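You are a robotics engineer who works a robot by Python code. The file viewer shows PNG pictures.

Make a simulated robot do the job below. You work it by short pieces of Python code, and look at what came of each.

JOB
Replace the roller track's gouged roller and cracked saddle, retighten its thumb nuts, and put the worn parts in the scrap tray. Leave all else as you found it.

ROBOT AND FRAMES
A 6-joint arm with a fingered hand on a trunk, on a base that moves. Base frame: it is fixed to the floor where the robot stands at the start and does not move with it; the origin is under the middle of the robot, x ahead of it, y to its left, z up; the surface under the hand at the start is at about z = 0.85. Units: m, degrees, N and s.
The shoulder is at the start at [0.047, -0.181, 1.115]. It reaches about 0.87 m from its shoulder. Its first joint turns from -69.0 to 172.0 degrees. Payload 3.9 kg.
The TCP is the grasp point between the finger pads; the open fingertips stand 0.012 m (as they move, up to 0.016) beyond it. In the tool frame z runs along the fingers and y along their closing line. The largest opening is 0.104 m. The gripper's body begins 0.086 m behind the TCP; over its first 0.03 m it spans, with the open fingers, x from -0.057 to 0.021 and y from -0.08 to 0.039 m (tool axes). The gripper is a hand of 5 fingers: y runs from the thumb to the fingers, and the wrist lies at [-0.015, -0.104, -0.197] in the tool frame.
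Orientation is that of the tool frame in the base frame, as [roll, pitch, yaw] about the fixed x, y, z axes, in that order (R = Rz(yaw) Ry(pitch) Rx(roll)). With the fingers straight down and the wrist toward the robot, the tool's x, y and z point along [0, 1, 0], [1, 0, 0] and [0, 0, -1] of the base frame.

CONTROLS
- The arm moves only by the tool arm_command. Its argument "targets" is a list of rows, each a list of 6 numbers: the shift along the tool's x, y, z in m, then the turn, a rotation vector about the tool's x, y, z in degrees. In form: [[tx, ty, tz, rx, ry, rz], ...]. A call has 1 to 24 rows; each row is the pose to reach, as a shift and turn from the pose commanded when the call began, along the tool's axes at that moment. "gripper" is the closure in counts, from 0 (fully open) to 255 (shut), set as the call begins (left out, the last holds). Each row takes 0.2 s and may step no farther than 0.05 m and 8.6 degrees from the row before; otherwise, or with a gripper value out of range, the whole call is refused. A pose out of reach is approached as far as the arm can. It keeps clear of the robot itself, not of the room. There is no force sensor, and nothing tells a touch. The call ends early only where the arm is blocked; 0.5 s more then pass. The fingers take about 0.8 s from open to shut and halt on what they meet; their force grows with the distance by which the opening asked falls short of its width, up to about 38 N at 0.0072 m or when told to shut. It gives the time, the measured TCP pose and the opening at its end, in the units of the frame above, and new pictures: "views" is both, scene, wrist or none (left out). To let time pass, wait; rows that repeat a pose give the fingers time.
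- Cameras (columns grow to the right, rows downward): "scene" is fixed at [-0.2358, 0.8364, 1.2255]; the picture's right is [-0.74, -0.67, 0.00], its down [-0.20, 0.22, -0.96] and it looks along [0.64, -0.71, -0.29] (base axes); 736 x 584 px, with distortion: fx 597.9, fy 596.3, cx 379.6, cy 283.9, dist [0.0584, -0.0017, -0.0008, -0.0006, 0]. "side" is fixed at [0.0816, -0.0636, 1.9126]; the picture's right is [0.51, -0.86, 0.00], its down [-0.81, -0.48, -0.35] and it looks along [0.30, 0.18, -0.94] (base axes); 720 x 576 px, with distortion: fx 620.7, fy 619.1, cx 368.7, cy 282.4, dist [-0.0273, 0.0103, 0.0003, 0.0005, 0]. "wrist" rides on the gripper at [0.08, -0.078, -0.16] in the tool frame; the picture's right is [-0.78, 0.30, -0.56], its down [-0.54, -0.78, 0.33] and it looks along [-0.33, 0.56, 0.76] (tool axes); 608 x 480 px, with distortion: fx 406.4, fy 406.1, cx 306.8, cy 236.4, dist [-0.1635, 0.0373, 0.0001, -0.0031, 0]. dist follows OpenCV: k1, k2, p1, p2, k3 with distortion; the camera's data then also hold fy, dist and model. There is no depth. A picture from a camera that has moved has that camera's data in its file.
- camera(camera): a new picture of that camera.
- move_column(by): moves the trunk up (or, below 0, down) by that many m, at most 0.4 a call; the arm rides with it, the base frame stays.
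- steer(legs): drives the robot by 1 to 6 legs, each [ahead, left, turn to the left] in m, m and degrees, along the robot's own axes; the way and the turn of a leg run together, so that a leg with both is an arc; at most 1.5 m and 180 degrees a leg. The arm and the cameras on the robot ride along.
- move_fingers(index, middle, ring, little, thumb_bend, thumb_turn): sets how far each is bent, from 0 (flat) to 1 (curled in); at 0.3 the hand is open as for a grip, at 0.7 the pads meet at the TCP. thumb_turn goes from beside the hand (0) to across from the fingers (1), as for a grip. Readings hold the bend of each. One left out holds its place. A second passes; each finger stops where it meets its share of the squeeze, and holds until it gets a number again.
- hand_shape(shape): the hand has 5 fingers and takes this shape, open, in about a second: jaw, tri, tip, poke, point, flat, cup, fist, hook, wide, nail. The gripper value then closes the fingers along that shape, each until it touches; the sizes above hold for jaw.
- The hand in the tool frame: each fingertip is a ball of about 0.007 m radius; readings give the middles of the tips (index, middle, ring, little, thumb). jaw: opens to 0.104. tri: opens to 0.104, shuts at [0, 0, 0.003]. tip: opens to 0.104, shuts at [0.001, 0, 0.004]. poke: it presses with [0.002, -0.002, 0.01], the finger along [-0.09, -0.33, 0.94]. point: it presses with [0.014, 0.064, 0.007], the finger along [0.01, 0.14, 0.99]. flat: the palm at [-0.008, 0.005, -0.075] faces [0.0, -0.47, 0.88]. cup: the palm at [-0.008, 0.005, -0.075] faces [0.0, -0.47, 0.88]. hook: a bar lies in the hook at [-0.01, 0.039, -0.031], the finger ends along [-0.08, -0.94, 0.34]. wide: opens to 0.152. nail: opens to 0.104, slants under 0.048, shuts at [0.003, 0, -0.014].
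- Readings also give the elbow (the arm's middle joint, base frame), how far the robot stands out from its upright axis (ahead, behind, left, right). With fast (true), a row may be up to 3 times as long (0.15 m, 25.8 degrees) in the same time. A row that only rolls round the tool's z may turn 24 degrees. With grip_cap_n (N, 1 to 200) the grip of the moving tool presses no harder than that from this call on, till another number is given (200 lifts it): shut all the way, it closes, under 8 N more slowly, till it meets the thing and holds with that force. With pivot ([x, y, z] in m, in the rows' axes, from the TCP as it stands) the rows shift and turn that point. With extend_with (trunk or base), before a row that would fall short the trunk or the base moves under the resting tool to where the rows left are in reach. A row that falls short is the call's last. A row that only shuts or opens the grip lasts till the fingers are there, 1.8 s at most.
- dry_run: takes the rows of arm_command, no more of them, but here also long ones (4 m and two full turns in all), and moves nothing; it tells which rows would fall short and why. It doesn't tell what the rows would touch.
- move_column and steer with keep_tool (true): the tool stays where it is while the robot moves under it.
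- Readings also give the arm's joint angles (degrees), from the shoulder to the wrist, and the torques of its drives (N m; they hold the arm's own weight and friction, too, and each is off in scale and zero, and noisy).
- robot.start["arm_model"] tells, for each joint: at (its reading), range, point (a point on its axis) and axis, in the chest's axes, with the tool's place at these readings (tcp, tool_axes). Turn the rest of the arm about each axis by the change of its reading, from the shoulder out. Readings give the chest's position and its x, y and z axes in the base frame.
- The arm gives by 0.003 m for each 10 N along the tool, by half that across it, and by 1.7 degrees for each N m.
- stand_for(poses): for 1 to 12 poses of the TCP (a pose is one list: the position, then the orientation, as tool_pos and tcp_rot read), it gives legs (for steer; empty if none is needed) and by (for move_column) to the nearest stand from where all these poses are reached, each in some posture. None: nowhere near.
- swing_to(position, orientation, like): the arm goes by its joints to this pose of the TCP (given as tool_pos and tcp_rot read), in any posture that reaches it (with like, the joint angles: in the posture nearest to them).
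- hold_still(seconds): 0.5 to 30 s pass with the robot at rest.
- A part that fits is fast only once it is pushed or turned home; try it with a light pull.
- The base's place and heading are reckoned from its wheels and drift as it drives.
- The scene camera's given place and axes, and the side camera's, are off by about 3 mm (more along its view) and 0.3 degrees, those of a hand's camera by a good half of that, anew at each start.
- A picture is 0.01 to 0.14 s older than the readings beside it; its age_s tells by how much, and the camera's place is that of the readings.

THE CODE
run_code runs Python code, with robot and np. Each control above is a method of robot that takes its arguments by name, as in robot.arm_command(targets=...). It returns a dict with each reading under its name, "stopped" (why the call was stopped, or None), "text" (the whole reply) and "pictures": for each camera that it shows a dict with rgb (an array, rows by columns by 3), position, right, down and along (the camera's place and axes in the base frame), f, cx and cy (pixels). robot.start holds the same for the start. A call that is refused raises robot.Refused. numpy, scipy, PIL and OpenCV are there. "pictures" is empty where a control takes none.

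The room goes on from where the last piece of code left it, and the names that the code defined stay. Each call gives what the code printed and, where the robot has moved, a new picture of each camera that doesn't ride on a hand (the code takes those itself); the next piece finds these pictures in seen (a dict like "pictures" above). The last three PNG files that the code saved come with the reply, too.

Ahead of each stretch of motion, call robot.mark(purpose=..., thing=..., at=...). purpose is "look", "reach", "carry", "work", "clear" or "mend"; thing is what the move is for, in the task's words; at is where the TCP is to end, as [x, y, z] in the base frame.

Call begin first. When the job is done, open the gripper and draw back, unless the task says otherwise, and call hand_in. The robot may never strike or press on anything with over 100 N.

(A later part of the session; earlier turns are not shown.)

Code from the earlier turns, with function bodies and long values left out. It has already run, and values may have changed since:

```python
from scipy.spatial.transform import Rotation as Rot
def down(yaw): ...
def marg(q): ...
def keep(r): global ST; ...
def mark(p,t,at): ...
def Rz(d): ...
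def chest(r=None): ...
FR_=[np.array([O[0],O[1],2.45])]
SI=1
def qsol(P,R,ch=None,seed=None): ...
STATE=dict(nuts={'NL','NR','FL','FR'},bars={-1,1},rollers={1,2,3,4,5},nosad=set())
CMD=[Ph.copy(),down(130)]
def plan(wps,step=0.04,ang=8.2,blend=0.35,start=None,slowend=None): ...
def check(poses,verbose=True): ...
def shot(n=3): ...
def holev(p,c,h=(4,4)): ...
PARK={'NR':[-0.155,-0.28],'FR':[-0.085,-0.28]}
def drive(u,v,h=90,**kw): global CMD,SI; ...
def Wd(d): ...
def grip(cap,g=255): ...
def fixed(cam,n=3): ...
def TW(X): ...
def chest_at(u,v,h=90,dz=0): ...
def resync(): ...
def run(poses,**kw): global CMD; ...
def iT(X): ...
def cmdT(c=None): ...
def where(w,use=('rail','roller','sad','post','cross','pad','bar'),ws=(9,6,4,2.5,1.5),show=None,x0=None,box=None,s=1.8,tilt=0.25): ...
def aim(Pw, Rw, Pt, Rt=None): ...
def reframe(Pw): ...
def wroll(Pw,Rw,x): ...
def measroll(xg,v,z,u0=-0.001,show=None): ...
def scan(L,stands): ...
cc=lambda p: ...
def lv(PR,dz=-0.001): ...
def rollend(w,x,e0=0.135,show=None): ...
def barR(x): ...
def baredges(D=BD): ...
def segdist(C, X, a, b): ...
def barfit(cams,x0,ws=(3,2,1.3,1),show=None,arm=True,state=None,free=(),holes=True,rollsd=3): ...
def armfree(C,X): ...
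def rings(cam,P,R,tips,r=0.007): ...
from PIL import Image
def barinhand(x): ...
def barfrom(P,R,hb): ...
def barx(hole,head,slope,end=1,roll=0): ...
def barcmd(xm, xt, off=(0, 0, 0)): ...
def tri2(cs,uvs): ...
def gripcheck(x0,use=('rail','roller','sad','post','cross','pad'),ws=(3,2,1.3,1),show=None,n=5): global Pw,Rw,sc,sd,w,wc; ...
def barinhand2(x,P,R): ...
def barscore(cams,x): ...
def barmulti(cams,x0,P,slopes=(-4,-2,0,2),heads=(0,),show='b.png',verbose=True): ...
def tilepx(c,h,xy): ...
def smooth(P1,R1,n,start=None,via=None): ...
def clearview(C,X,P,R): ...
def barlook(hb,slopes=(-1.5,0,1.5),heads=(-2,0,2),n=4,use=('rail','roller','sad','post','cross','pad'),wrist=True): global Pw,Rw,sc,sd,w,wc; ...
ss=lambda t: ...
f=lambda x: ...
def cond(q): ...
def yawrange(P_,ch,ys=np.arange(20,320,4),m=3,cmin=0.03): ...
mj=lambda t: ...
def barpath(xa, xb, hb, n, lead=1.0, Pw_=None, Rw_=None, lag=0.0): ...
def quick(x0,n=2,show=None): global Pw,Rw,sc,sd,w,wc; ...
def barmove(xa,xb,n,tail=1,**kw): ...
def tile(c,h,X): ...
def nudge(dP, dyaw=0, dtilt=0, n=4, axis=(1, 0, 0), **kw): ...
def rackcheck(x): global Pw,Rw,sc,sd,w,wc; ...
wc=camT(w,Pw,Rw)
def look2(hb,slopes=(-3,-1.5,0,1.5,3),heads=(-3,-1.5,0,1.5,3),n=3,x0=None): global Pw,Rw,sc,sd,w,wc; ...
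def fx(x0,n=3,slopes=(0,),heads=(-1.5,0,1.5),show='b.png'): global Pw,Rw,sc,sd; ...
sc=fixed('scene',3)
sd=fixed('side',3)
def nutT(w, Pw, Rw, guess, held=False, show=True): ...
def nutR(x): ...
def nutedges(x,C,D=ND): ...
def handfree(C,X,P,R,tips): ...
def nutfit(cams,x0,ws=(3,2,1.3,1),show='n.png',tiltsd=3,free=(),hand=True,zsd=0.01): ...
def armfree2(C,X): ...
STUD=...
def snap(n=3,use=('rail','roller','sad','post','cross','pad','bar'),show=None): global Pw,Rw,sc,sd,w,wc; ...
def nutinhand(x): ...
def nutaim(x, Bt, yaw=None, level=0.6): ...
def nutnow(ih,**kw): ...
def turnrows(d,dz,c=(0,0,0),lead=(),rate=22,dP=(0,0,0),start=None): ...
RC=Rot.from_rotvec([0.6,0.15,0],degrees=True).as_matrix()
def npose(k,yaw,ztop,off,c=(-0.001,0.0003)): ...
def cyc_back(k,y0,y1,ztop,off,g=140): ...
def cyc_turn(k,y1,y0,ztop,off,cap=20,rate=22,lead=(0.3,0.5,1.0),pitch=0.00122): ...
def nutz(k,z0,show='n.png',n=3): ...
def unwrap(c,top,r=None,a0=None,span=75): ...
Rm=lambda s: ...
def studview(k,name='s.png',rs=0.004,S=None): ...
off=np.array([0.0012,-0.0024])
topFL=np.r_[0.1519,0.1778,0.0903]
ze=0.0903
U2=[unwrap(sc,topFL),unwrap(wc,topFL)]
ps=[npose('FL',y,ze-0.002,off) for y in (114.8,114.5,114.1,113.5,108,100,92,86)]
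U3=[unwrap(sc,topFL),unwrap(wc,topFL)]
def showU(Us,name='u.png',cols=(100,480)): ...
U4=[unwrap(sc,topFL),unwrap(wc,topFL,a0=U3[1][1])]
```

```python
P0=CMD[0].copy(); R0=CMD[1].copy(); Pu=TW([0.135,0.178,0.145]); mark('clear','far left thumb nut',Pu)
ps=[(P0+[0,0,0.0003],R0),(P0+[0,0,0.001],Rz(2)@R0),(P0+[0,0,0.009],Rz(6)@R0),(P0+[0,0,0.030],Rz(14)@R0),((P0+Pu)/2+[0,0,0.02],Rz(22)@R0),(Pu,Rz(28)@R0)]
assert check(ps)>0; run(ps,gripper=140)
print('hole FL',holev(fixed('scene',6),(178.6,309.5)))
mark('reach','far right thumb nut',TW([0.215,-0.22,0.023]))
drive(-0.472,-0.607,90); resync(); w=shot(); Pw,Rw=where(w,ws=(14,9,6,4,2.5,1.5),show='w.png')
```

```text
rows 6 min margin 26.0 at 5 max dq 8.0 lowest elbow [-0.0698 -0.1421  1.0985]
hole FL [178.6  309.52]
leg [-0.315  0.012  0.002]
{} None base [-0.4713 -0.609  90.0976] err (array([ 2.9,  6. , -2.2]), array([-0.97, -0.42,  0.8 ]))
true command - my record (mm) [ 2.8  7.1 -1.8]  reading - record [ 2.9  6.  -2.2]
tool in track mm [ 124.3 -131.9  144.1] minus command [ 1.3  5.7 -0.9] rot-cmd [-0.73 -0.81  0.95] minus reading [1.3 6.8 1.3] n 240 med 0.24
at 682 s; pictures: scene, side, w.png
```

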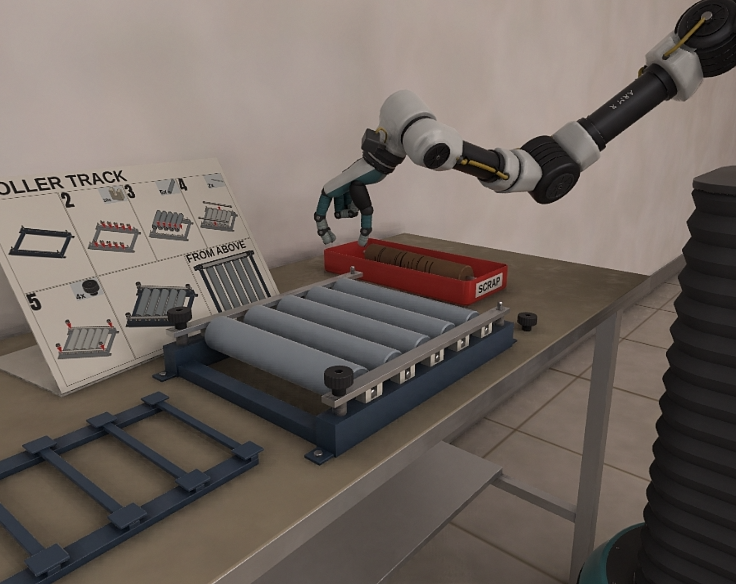

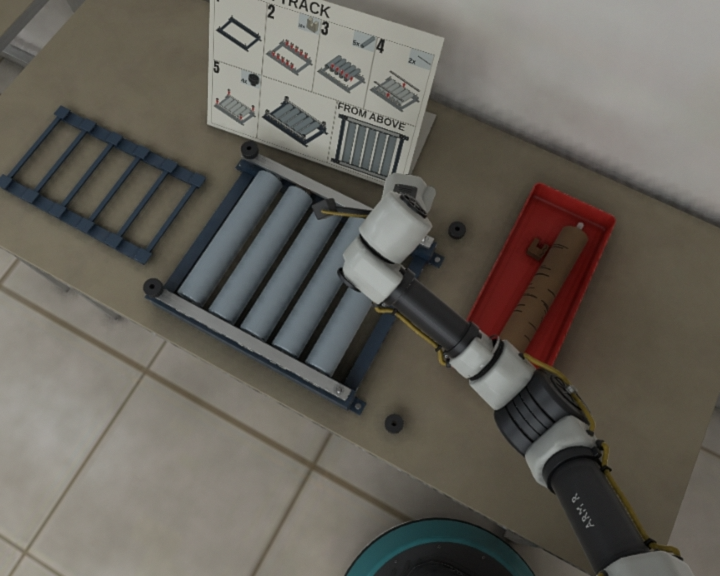

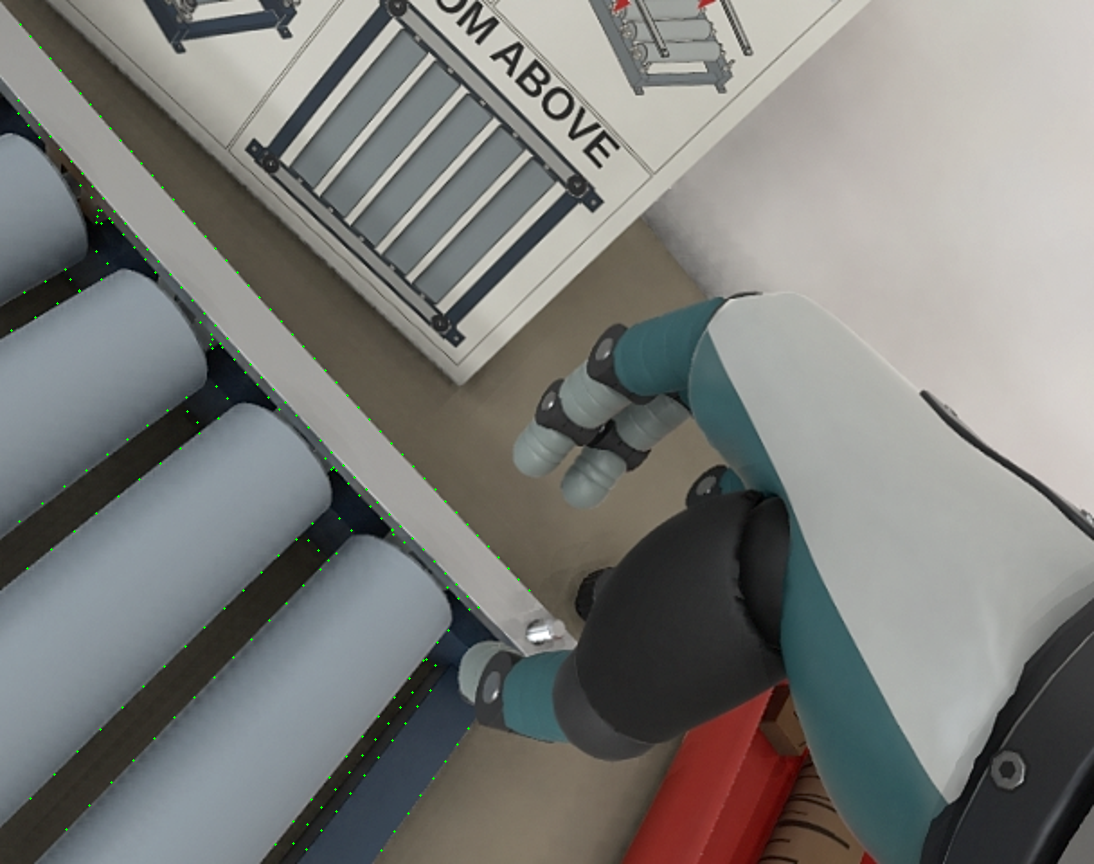

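```python
reframe(Pw); snap(); xf,_=nutfit([sd],np.r_[PARK['FR'],0.026,0,0],tiltsd=0.1,zsd=0.0001,hand=False,show=None,ws=(5,3,2,1.3))
xr,_=nutfit([sc,sd],np.r_[PARK['NR'],0.026,0,0],tiltsd=0.1,zsd=0.0001,hand=False,show='n.png',ws=(5,3,2,1.3))
ch=chest(); print([yawrange(np.r_[p,z],ch) for p,z in ((STUD['FR'][:2],0.088),(STUD['NR'][:2],0.088),(xf[:2],0.023),(xr[:2],0.023))])
Rg=Rz(FR_[SI][2])@RC@down(155); Ph=TW([xf[0],xf[1],0.057])
ps=plan([(TW([xf[0]-0.01,xf[1]+0.005,0.105]),Rz(-6)@Rg),(Ph,Rg,0.025)]); print(check(ps)); print(np.array([iT(p) for p,_ in ps]).round(3))
```

```text
tool in track mm [ 124.3 -131.9  144.1] minus command [-0.1  0.  -0.9] rot-cmd [-0.73 -0.82  0.95] minus reading [-0.1  1.1  1.3] n 239 med 0.25
nut top [ 215.87 -219.02   26.  ] bottom [ 215.87 -219.01   -0.  ] tilt [ 0. -0.] n [103] med 0.28 {}
nut top [-151.04 -278.94   25.96] bottom [-151.02 -278.94   -0.04] tilt [ 0. -0.] n [120, 95] med 0.25 {}
[(48, 208), (84, 272), (64, 176), (72, 292)]
rows 9 min margin 28.4 at 0 max dq 11.0 lowest elbow [-0.0773 -0.462   1.1007]
28.44682315112553
[[ 0.129 -0.137  0.143]
 [ 0.143 -0.151  0.136]
 [ 0.158 -0.166  0.129]
 [ 0.172 -0.18   0.121]
 [ 0.188 -0.196  0.114]
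 [ 0.202 -0.21   0.105]
 [ 0.21  -0.216  0.087]
 [ 0.214 -0.218  0.065]
 [ 0.216 -0.219  0.057]]
at 682 s; pictures: n.png
```

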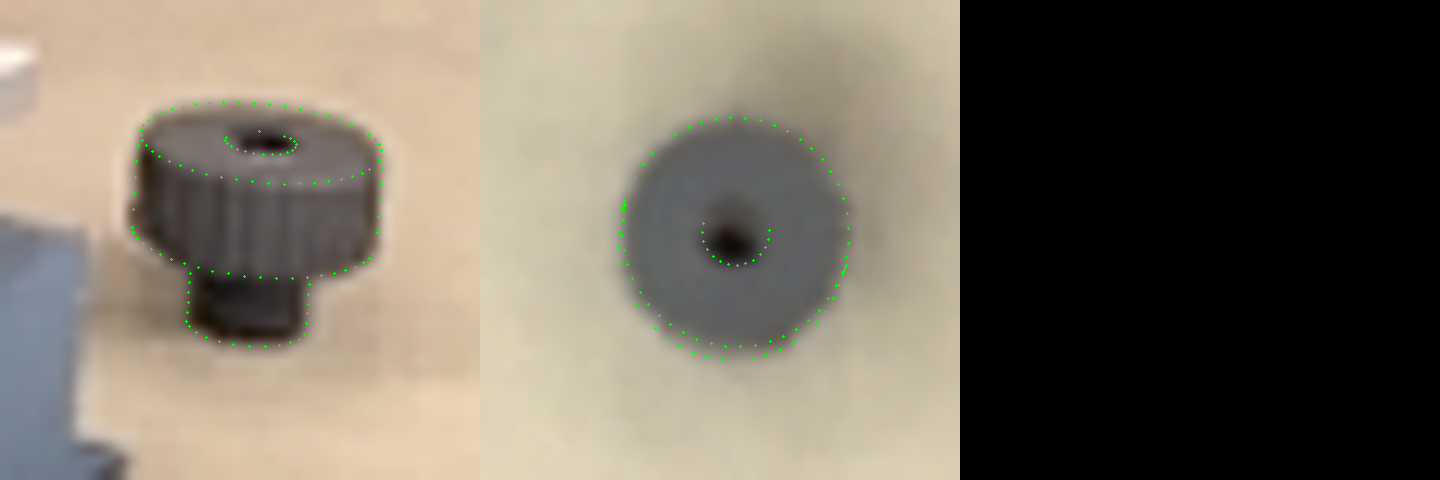

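```python
run(ps); w=shot(); Pw,Rw=where(w); X,im=nutT(w,Pw,Rw,[xf[0],xf[1],0.026]); im.save('n.png'); Image.fromarray(w['rgb'].astype(np.uint8)).save('w.png')
```

```text
tool in track mm [ 218.4 -216.7   56.7] minus command [ 2.6  2.3 -0.3] rot-cmd [-0.64 -0.15  1.02] minus reading [ 1.8  2.6 -0.5] n 133 med 0.32
nut [ 216.3 -219.    26. ] in tool [ 1.1 -3.  30.7] free z 25.9 fit 0.19
at 685 s; pictures: scene, side, n.png, w.png
```

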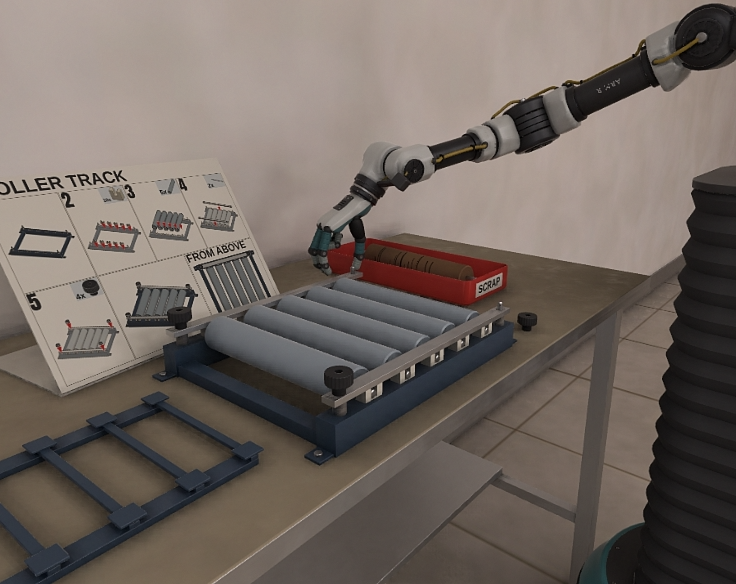

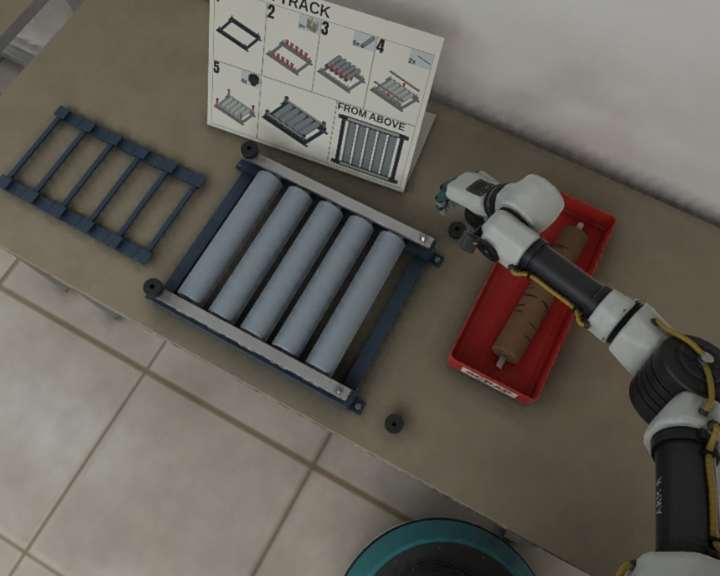

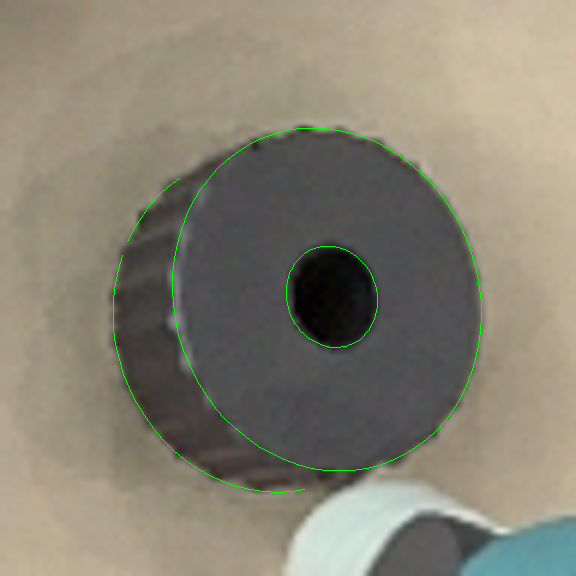

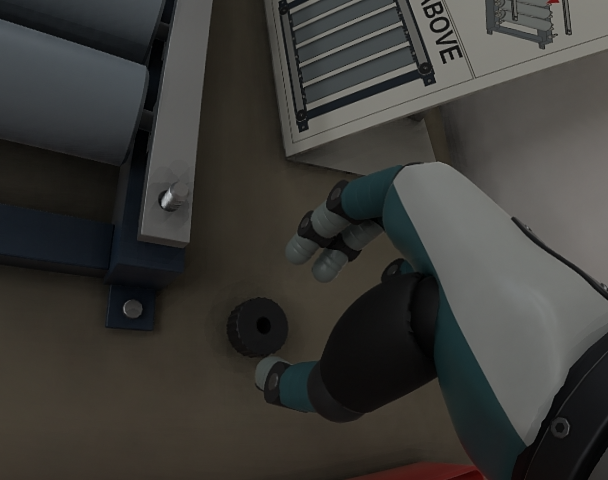

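```python
Rt=down(156); P,R=aim(Pw,Rw,X-[0,0,0.003]-Rt@np.array([-0.0008,0.0002,0]),Rt)
ps=smooth(P,R,5); assert check(ps)>0; run(ps)
w=shot(); Pw,Rw=where(w); X,im=nutT(w,Pw,Rw,X); im.save('n.png')
```

```text
rows 5 min margin 63.4 at 4 max dq 2.0 lowest elbow [-0.0054 -0.567   1.1433]
tool in track mm [ 215.7 -220.5   22.6] minus command [ 2.8  0.7 -0.7] rot-cmd [-0.74 -0.05  1.02] minus reading [ 1.5  2.2 -0.8] n 109 med 0.39
nut [ 216.2 -219.    26. ] in tool [ 0.2  1.6 -3.4] free z 26.4 fit 0.24
at 687 s; pictures: scene, side, n.png
```

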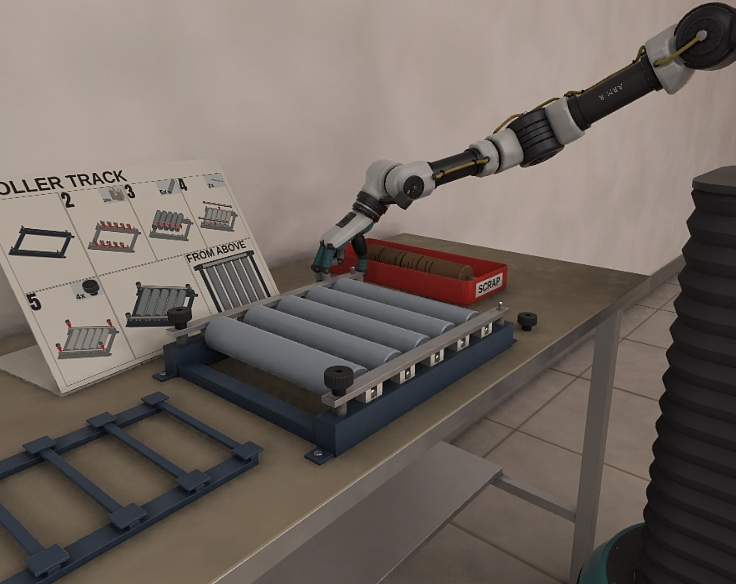

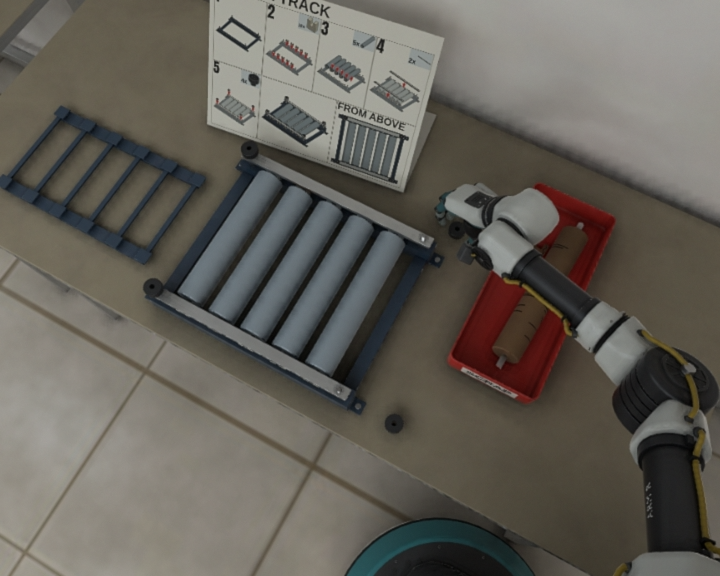

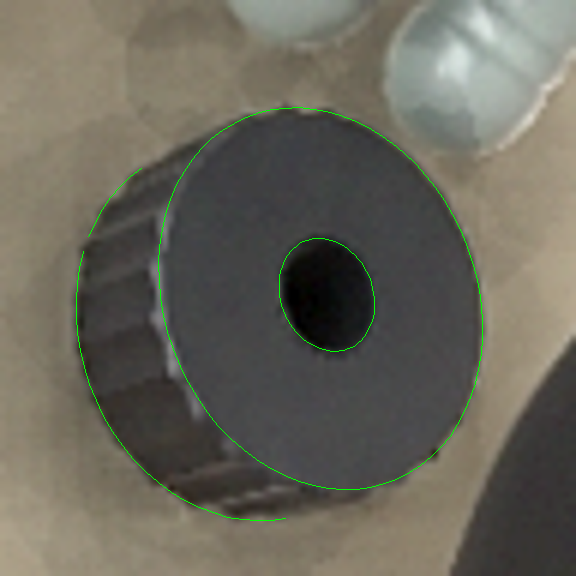

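```python
grip(20); snap(); xn,B=nutfit([sd,wc],np.r_[X,0,0]); ih=nutinhand(xn); print(ih[0]*1e3,ih[1],ST['grip_width'],np.array(ST['fingertips'])[[0,1,4]]*1e3)
```

```text
tool in track mm [ 215.5 -221.    24.3] minus command [2.6 0.2 0.9] rot-cmd [-0.57 -0.13  1.09] minus reading [-0.6  1.9  0.9] n 116 med 0.39
nut top [ 215.44 -219.02   25.83] bottom [ 214.4  -219.51   -0.14] tilt [-1.1  2.3] n [45, 62] med 0.14 {}
[ 0.8312  1.7603 -1.561 ] [-0.0283  0.0345 -0.999 ] 0.023 [[  9.5  20.2   3.9]
 [ -9.   18.8   3.3]
 [  0.  -19.2   2. ]]
at 689 s; pictures: scene, side, n.png
```

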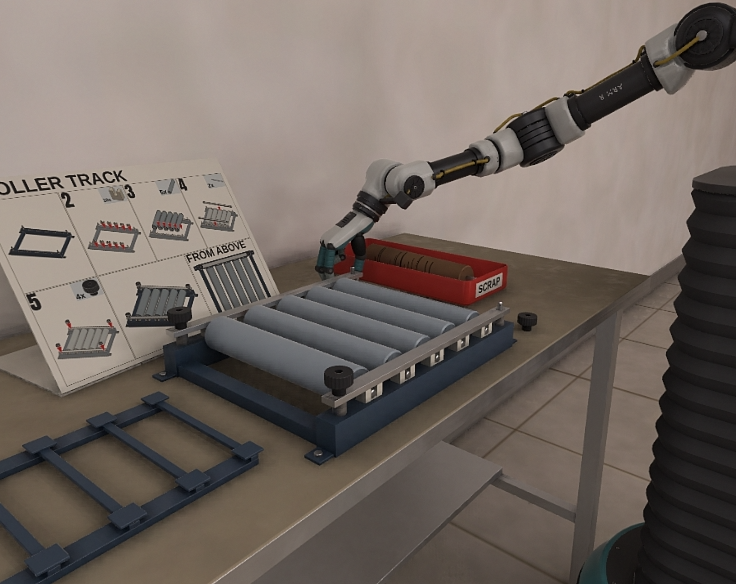

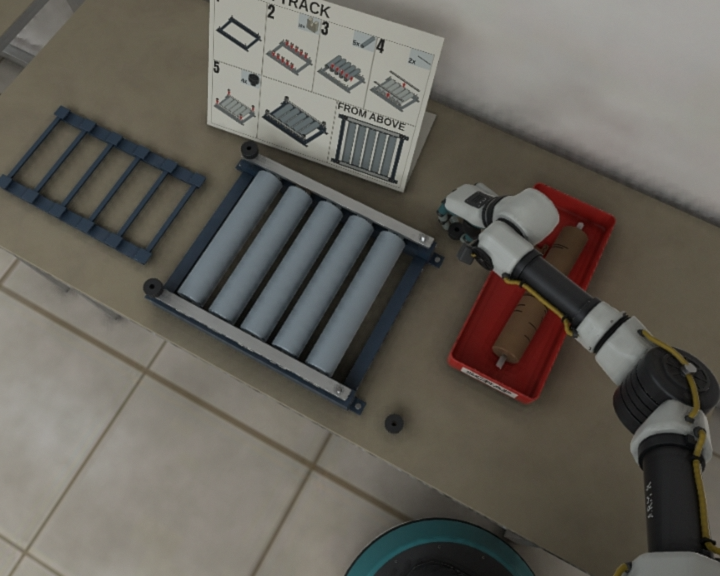

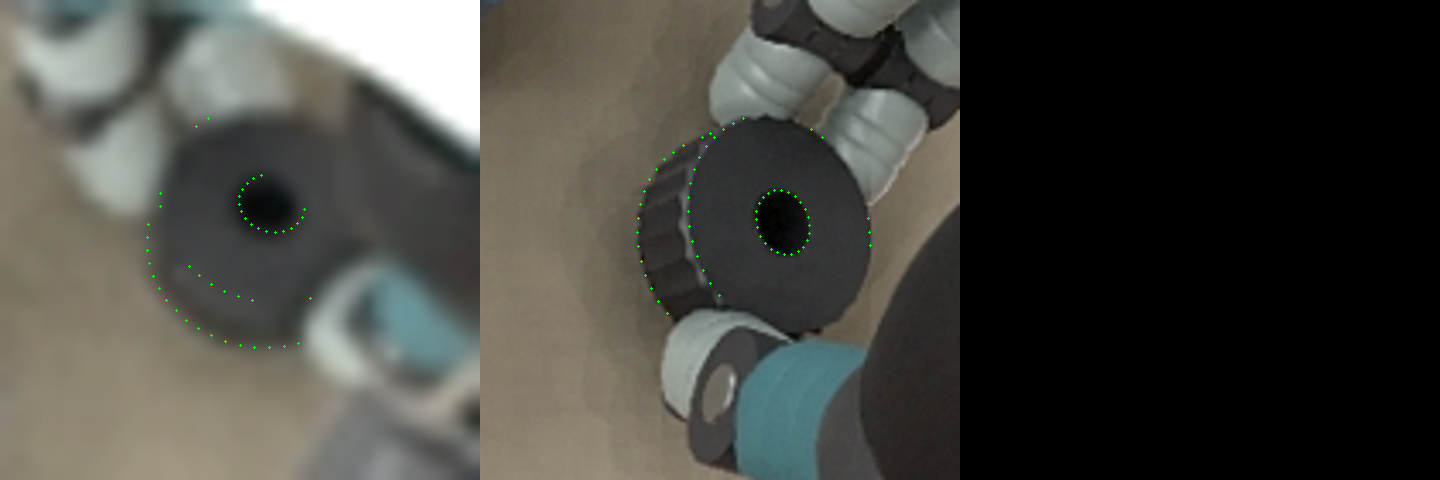

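```python
P,R=nutaim(xn,STUD['FR']+[0,0,0.005],yaw=206,level=0.3); mark('carry','far right thumb nut',P-[0,0,0.0135])
R0=CMD[1]; P0=CMD[0].copy(); Rm=lambda s:R0@Rot.from_rotvec(Rot.from_matrix(R0.T@R).as_rotvec()*s).as_matrix()
wps=[(P0+[0,0,0.012],R0,0.012),(P0+[0,0,0.055],Rm(0.05)),(np.r_[(P0+0.25*(P-P0))[:2],P[2]+0.007],Rm(0.35)),(P+[0,0,0.007],Rm(0.88)),(P,R,0.008)]
ps=plan(wps); m=check(ps); print(np.array([iT(p) for p,_ in ps]).round(3).tolist()); ch=chest(); print([cond(qsol(p,r[None],ch)).round(3)[0] for p,r in ps]); assert m>0
run(ps); snap(); xn,B=nutnow(ih); ih=nutinhand(xn); print('off stud',((B-STUD['FR'])*1e3).round(1),ih[0]*1e3,ih[1]); studview('FR')
```

```text
rows 10 min margin 42.7 at 9 max dq 12.0 lowest elbow [-0.0035 -0.5688  1.1462]
[[0.213, -0.221, 0.027], [0.213, -0.221, 0.046], [0.211, -0.22, 0.076], [0.205, -0.215, 0.097], [0.195, -0.209, 0.11], [0.182, -0.2, 0.112], [0.169, -0.191, 0.112], [0.156, -0.182, 0.112], [0.151, -0.179, 0.108], [0.151, -0.179, 0.105]]
[np.float64(0.054), np.float64(0.052), np.float64(0.043), np.float64(0.036), np.float64(0.035), np.float64(0.04), np.float64(0.044), np.float64(0.046), np.float64(0.045), np.float64(0.043)]
tool in track mm [ 151.5 -176.3  102.3] minus command [ 0.5  2.3 -3.1] rot-cmd [-0.74 -0.33  0.59] minus reading [ 0.5  2.8 -1.8] n 535 med 0.25
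nut top [ 150.64 -175.    104.48] bottom [ 150.12 -175.51   78.49] tilt [-1.1  1.2] n [43, 51, 60] med 0.24 {}
off stud [-1.8  2.5  1.5] [ 0.2413  1.5528 -2.1409] [-0.0278  0.0142 -0.9995]
at 691 s; pictures: scene, side, n.png, s.png
```

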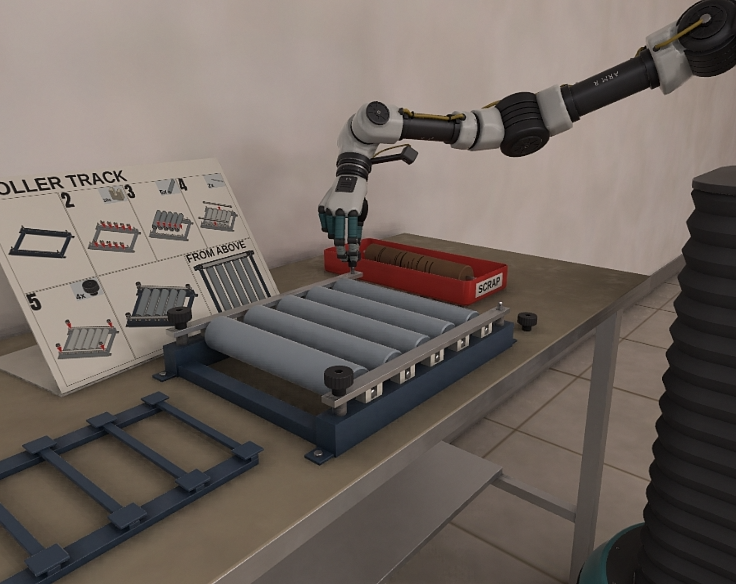

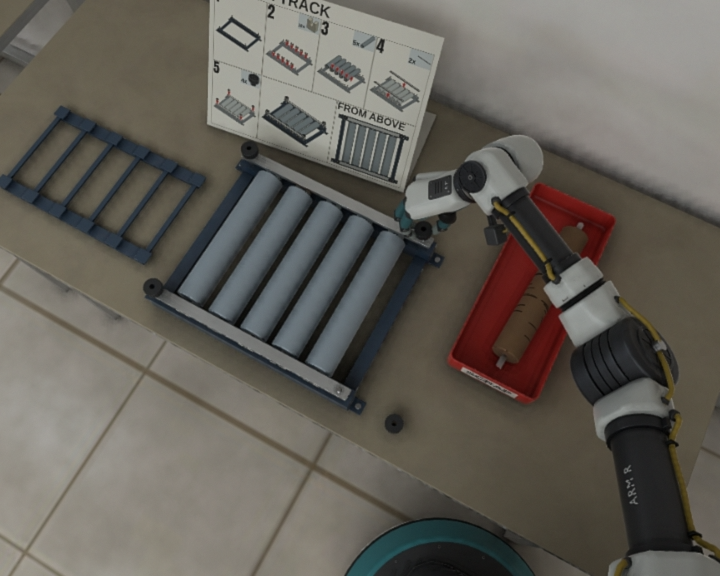

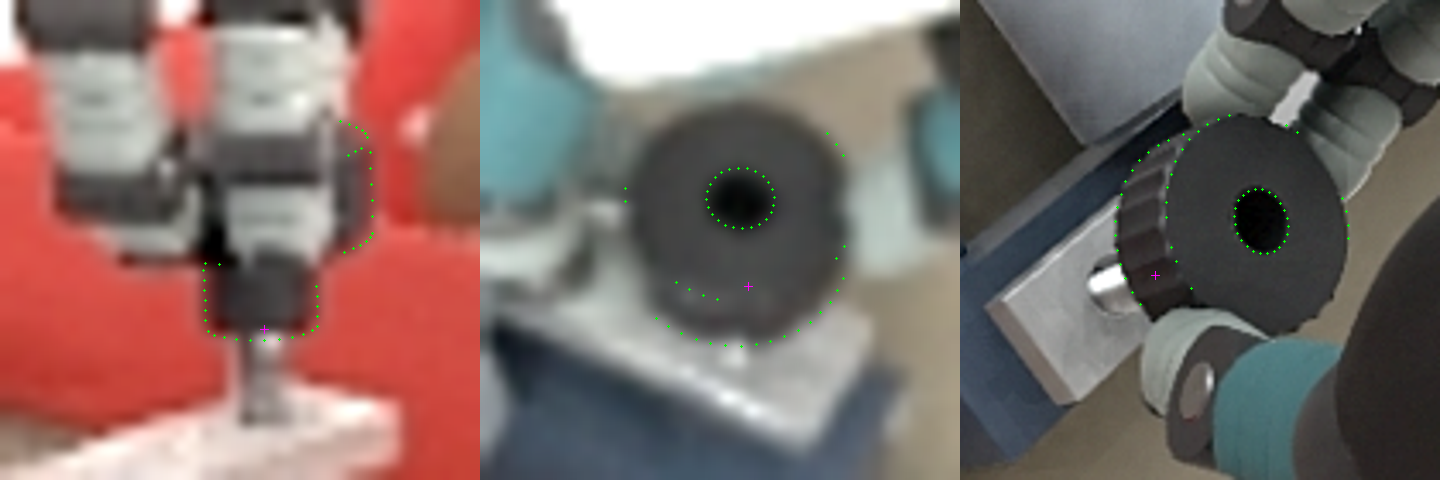

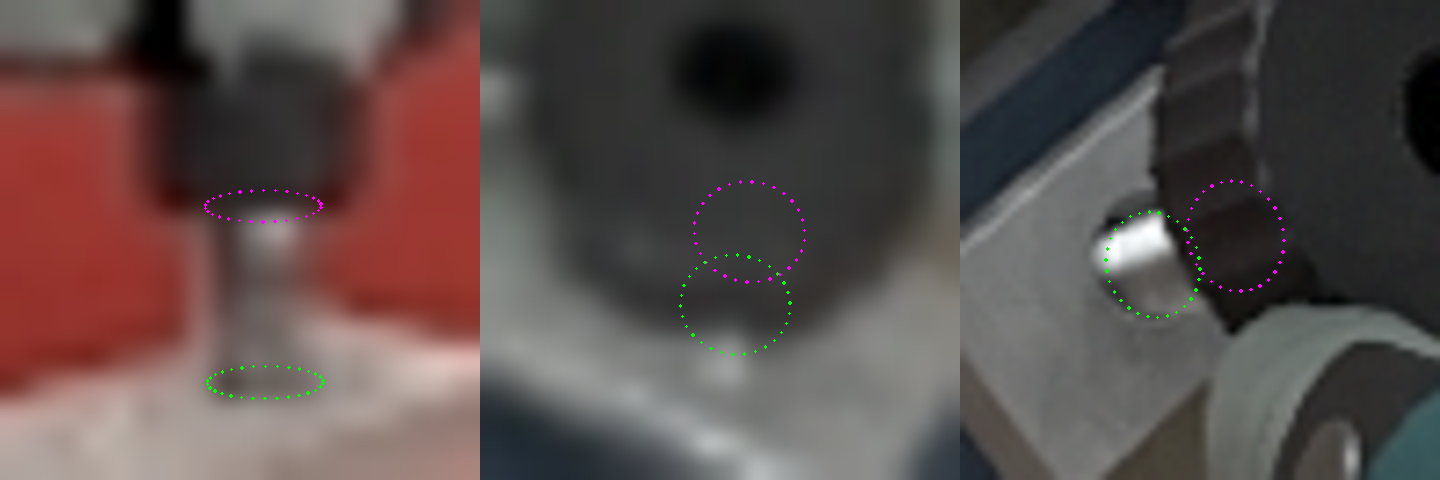

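```python
d=np.array([0.0016,-0.0027,0])*0.72
run(smooth(CMD[0]+Wd(d),CMD[1],2)); snap(); xn,B=nutnow(ih,tiltsd=1.5); ih=nutinhand(xn); print('off stud',((B-STUD['FR'])*1e3).round(1),ih[0]*1e3,ih[1])
```

```text
tool in track mm [ 152.7 -178.8  103.2] minus command [ 0.6  1.7 -2.3] rot-cmd [-0.77 -0.28  0.49] minus reading [0.6 1.9 0. ] n 546 med 0.3
nut top [ 151.63 -178.15  104.89] bottom [ 151.33 -178.24   78.89] tilt [-0.2  0.7] n [44, 56, 63] med 0.26 {}
off stud [-0.6 -0.2  1.9] [ 0.6799  1.0858 -1.6642] [-0.0122  0.0033 -0.9999]
at 692 s; pictures: scene, side, n.png
```

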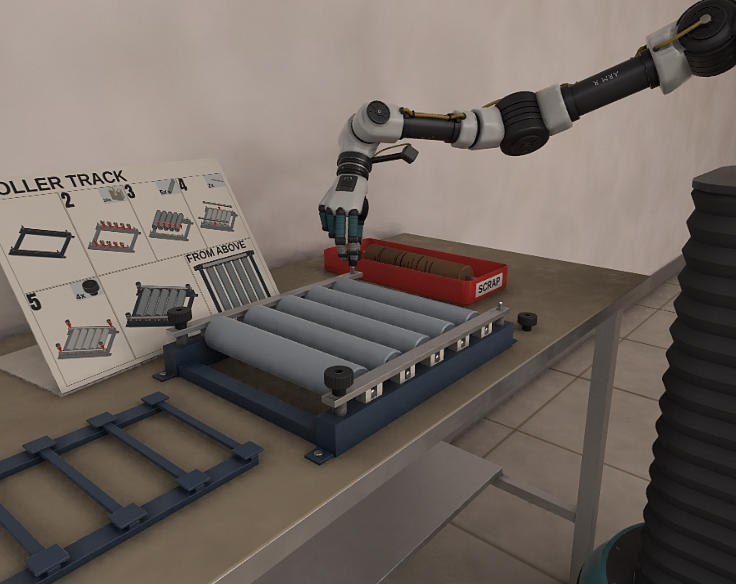

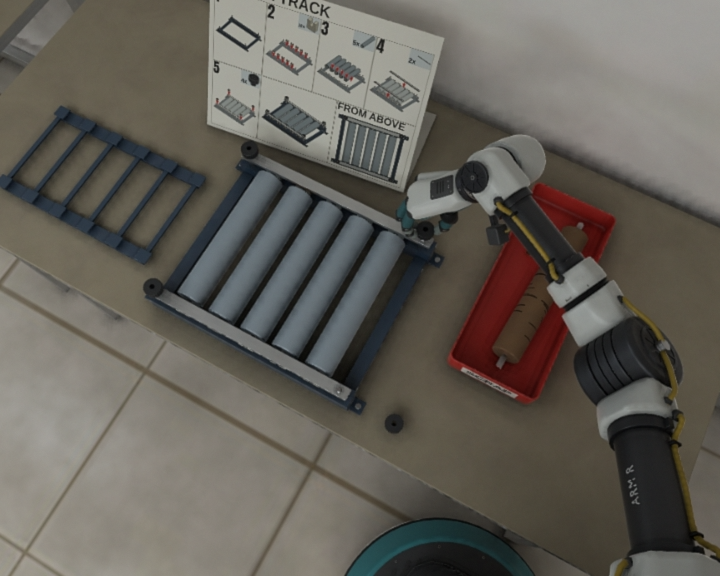

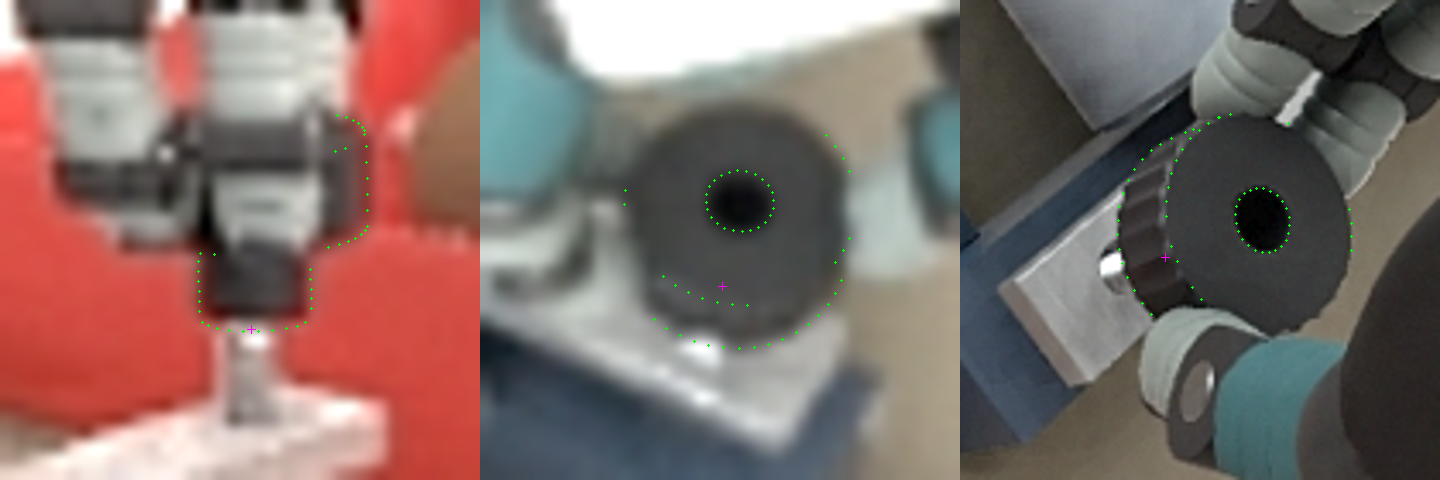

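```python
P0=CMD[0].copy(); d=Wd(np.array([0.0004,0.0001,0]))
ps=[(P0+d*s+[0,0,-z*1e-3],CMD[1]) for s,z in ((1,0.8),(1,2.5),(1,5),(1,8),(1,10.7),(1,12.0))]
run(ps); snap(); xn,B=nutnow(ih,tiltsd=1.5); print('off stud',((B-STUD['FR'])*1e3).round(1),nutinhand(xn)[0]*1e3,ST['joint torques'])
```

```text
tool in track mm [ 153.7 -179.2   91.6] minus command [ 1.1  1.3 -1.8] rot-cmd [-0.76 -0.22  0.53] minus reading [ 0.1  1.7 -0.6] n 516 med 0.26
nut top [ 152.46 -177.56   93.11] bottom [ 151.63 -177.84   67.13] tilt [-0.6  1.8] n [44, 51, 61] med 0.2 {}
off stud [-0.3  0.2 -9.9] [ 0.41    1.9983 -1.4689] [7.03, 11.88, -0.41, 4.1, -0.61, 0.25, 0.11]
at 694 s; pictures: scene, side, n.png
```

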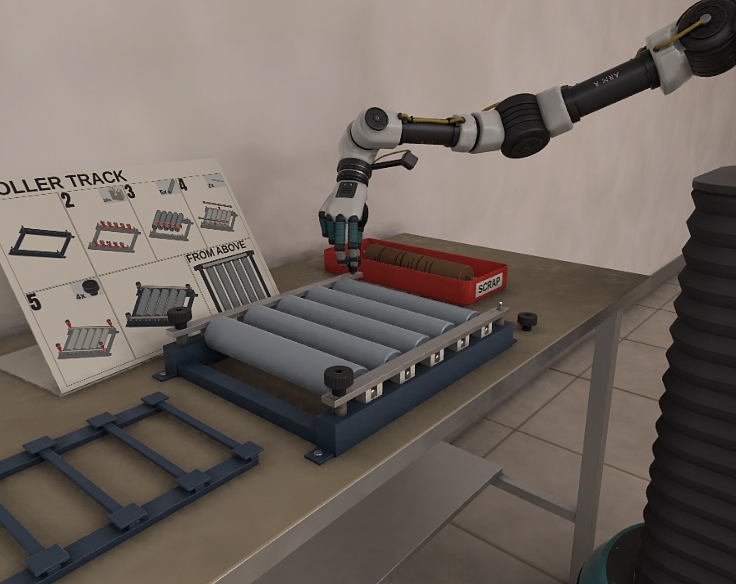

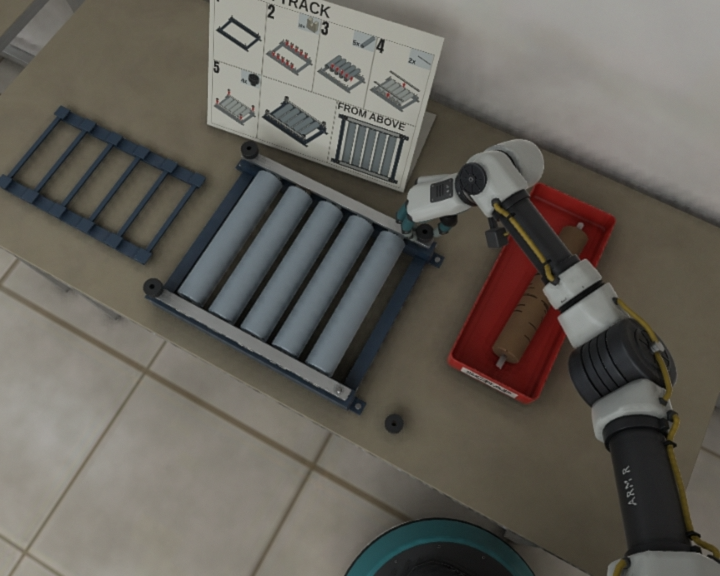

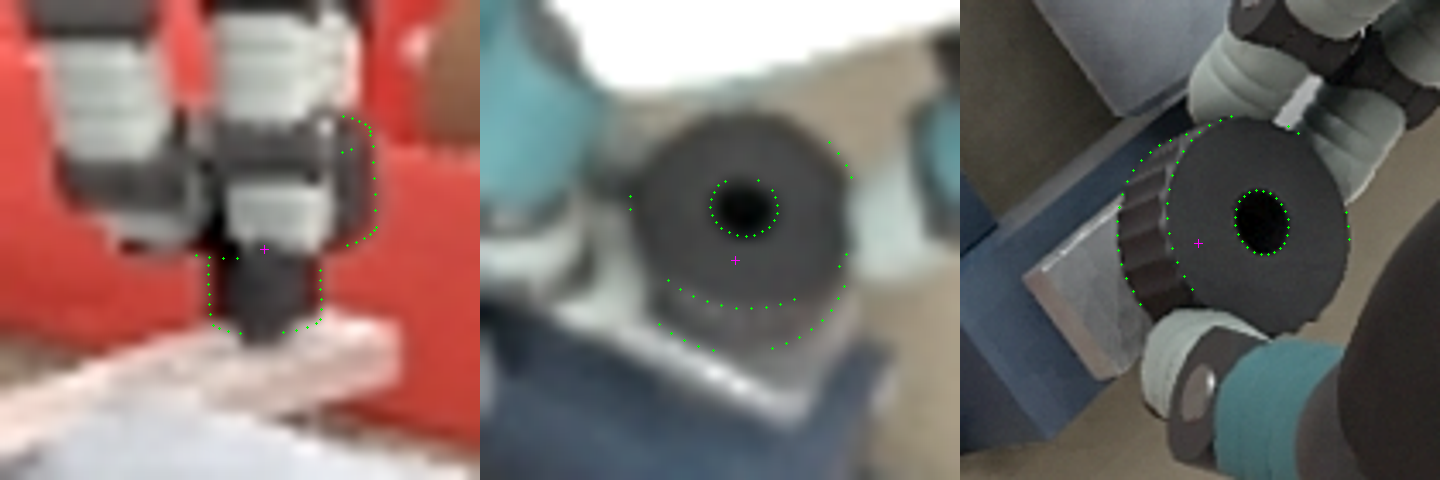

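```python
ih=nutinhand(xn); mark('work','far right thumb nut',CMD[0])
P0,R0=CMD; first=(P0+[0,0,-0.0008],R0)
ps=[first]+turnrows(-156,-0.0008,ih[0]*0.6,start=first); print(len(ps),check(ps),[cond(qsol(p,r[None],chest())).round(3)[0] for p,r in ps[-2:]]); run(ps)
zt=nutz('FR',0.0935); print(np.degrees(np.arctan2(Rw[1,0],Rw[0,0])), np.degrees(np.arctan2(cmdT()[1][1,0],cmdT()[1][0,0]))); tot=156
```

```text
rows 10 min margin 16.6 at 9 max dq 36.0 lowest elbow [-0.0718 -0.4913  1.0871]
10 16.590054977933818 [np.float64(0.062), np.float64(0.047)]
t 696.7 nut top [ 152.47 -178.23   92.8 ] in tool [-0.6  0.8 -2.5] tool-cmd [ 1.5  1.6 -1.7] yaw lag 0.69 tq [-1.36, 0.37, 0.24] w 0.0233 tips x [ 7.4 -9.1 -2.8]
49.822311423264054 48.90843342140523
at 697 s; pictures: scene, side, n.png
```

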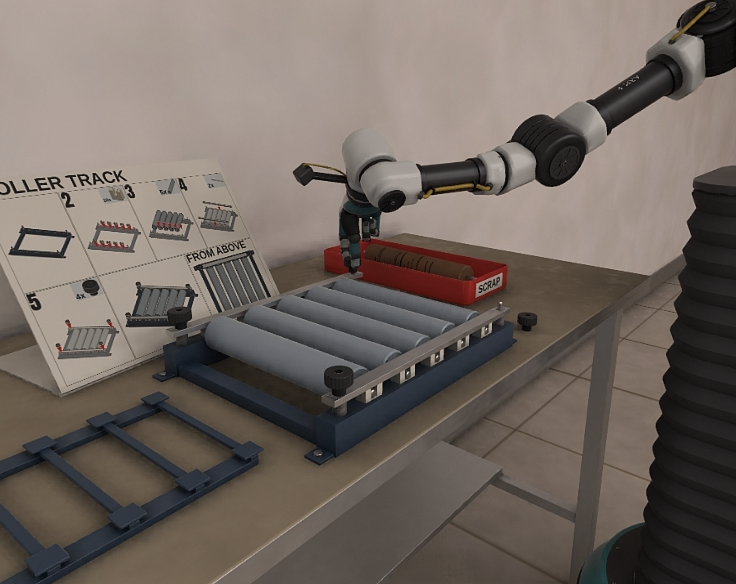

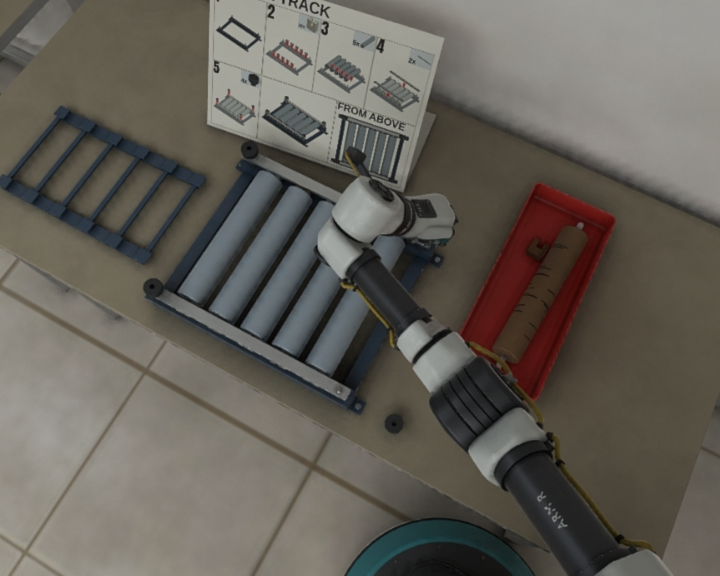

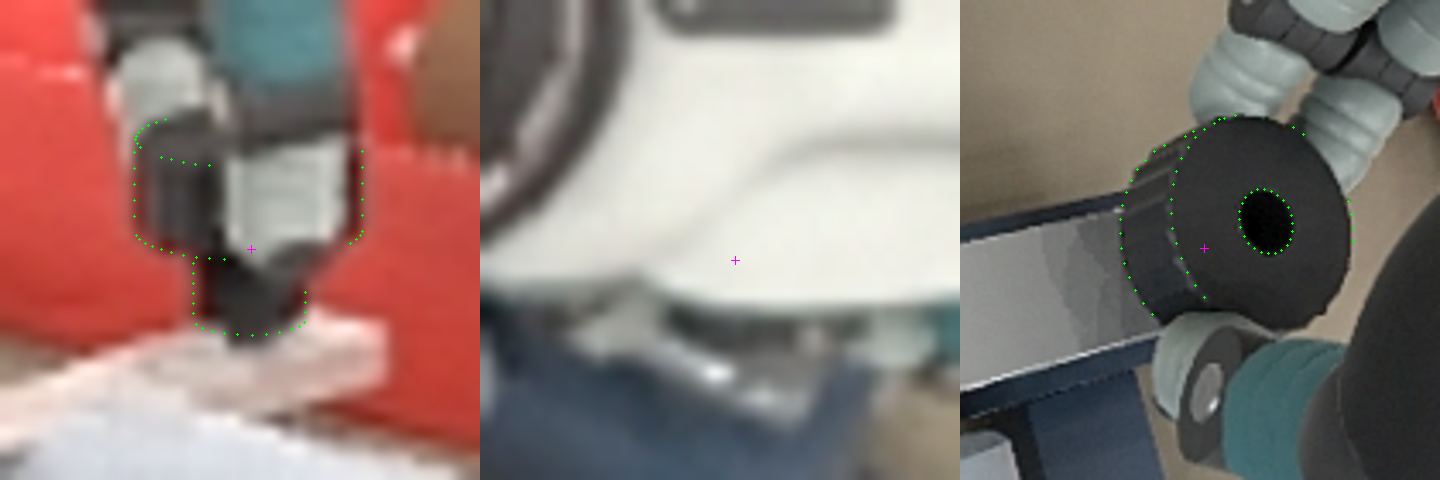

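```python
off=np.array([-0.001,-0.0017]); ch=chest()
for y in (42,46,206,209):
    P,R=npose('FR',y,0.094,off); q=qsol(P,R[None],ch); print(y,q.round(0),marg(q).round(1),cond(q).round(3))
y0=49
for i in range(3):
    ze=0.0942-0.00122*tot/360
    cyc_back('FR',y0,207,ze+0.001,off); cyc_turn('FR',207,46,ze+0.001,off,cap=20); tot+=161; y0=46; zt=nutz('FR',ze-0.001); print(tot,'expected',94.2-1.22*tot/360)
    if zt>ze+0.0005 or ST['fingertips'][4][0]<-0.007: break
```

```text
42 [[ 53.  31.   0.  27. -16. -97. 111.]] [18.1] [0.031]
46 [[ 49.  31.   0.  34. -15. -98. 107.]] [17.] [0.042]
206 [[ 26.  58.   0.  54.  82. -73. -60.]] [41.9] [0.041]
209 [[ 29.  57.   0.  50.  81. -76. -65.]] [38.9] [0.037]
t 702.8 nut top [ 152.51 -178.99   92.42] in tool [-1.1  0.6 -1.7] tool-cmd [ 1.5  1.  -0.4] yaw lag 0.9 tq [-1.26, 0.18, 0.25] w 0.0217 tips x [ 8.9 -7.9 -0.3]
317 expected 93.12572222222222
t 709.2 nut top [ 152.25 -178.17   92.23] in tool [-3.1  0.8 -3.1] tool-cmd [ 2.4  3.4 -1.4] yaw lag 0.3 tq [-1.07, -1.08, 0.1] w 0.023 tips x [ 8.7 -9.7 -0.1]
478 expected 92.58011111111111
t 715.9 nut top [ 152.65 -179.29   91.38] in tool [-1.8  1.5 -0.8] tool-cmd [1.4 1.9 0.5] yaw lag 0.8 tq [-1.17, -0.36, 0.19] w 0.0216 tips x [10.  -8.   0.4]
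639 expected 92.03450000000001
at 716 s; pictures: scene, side, n.png
```

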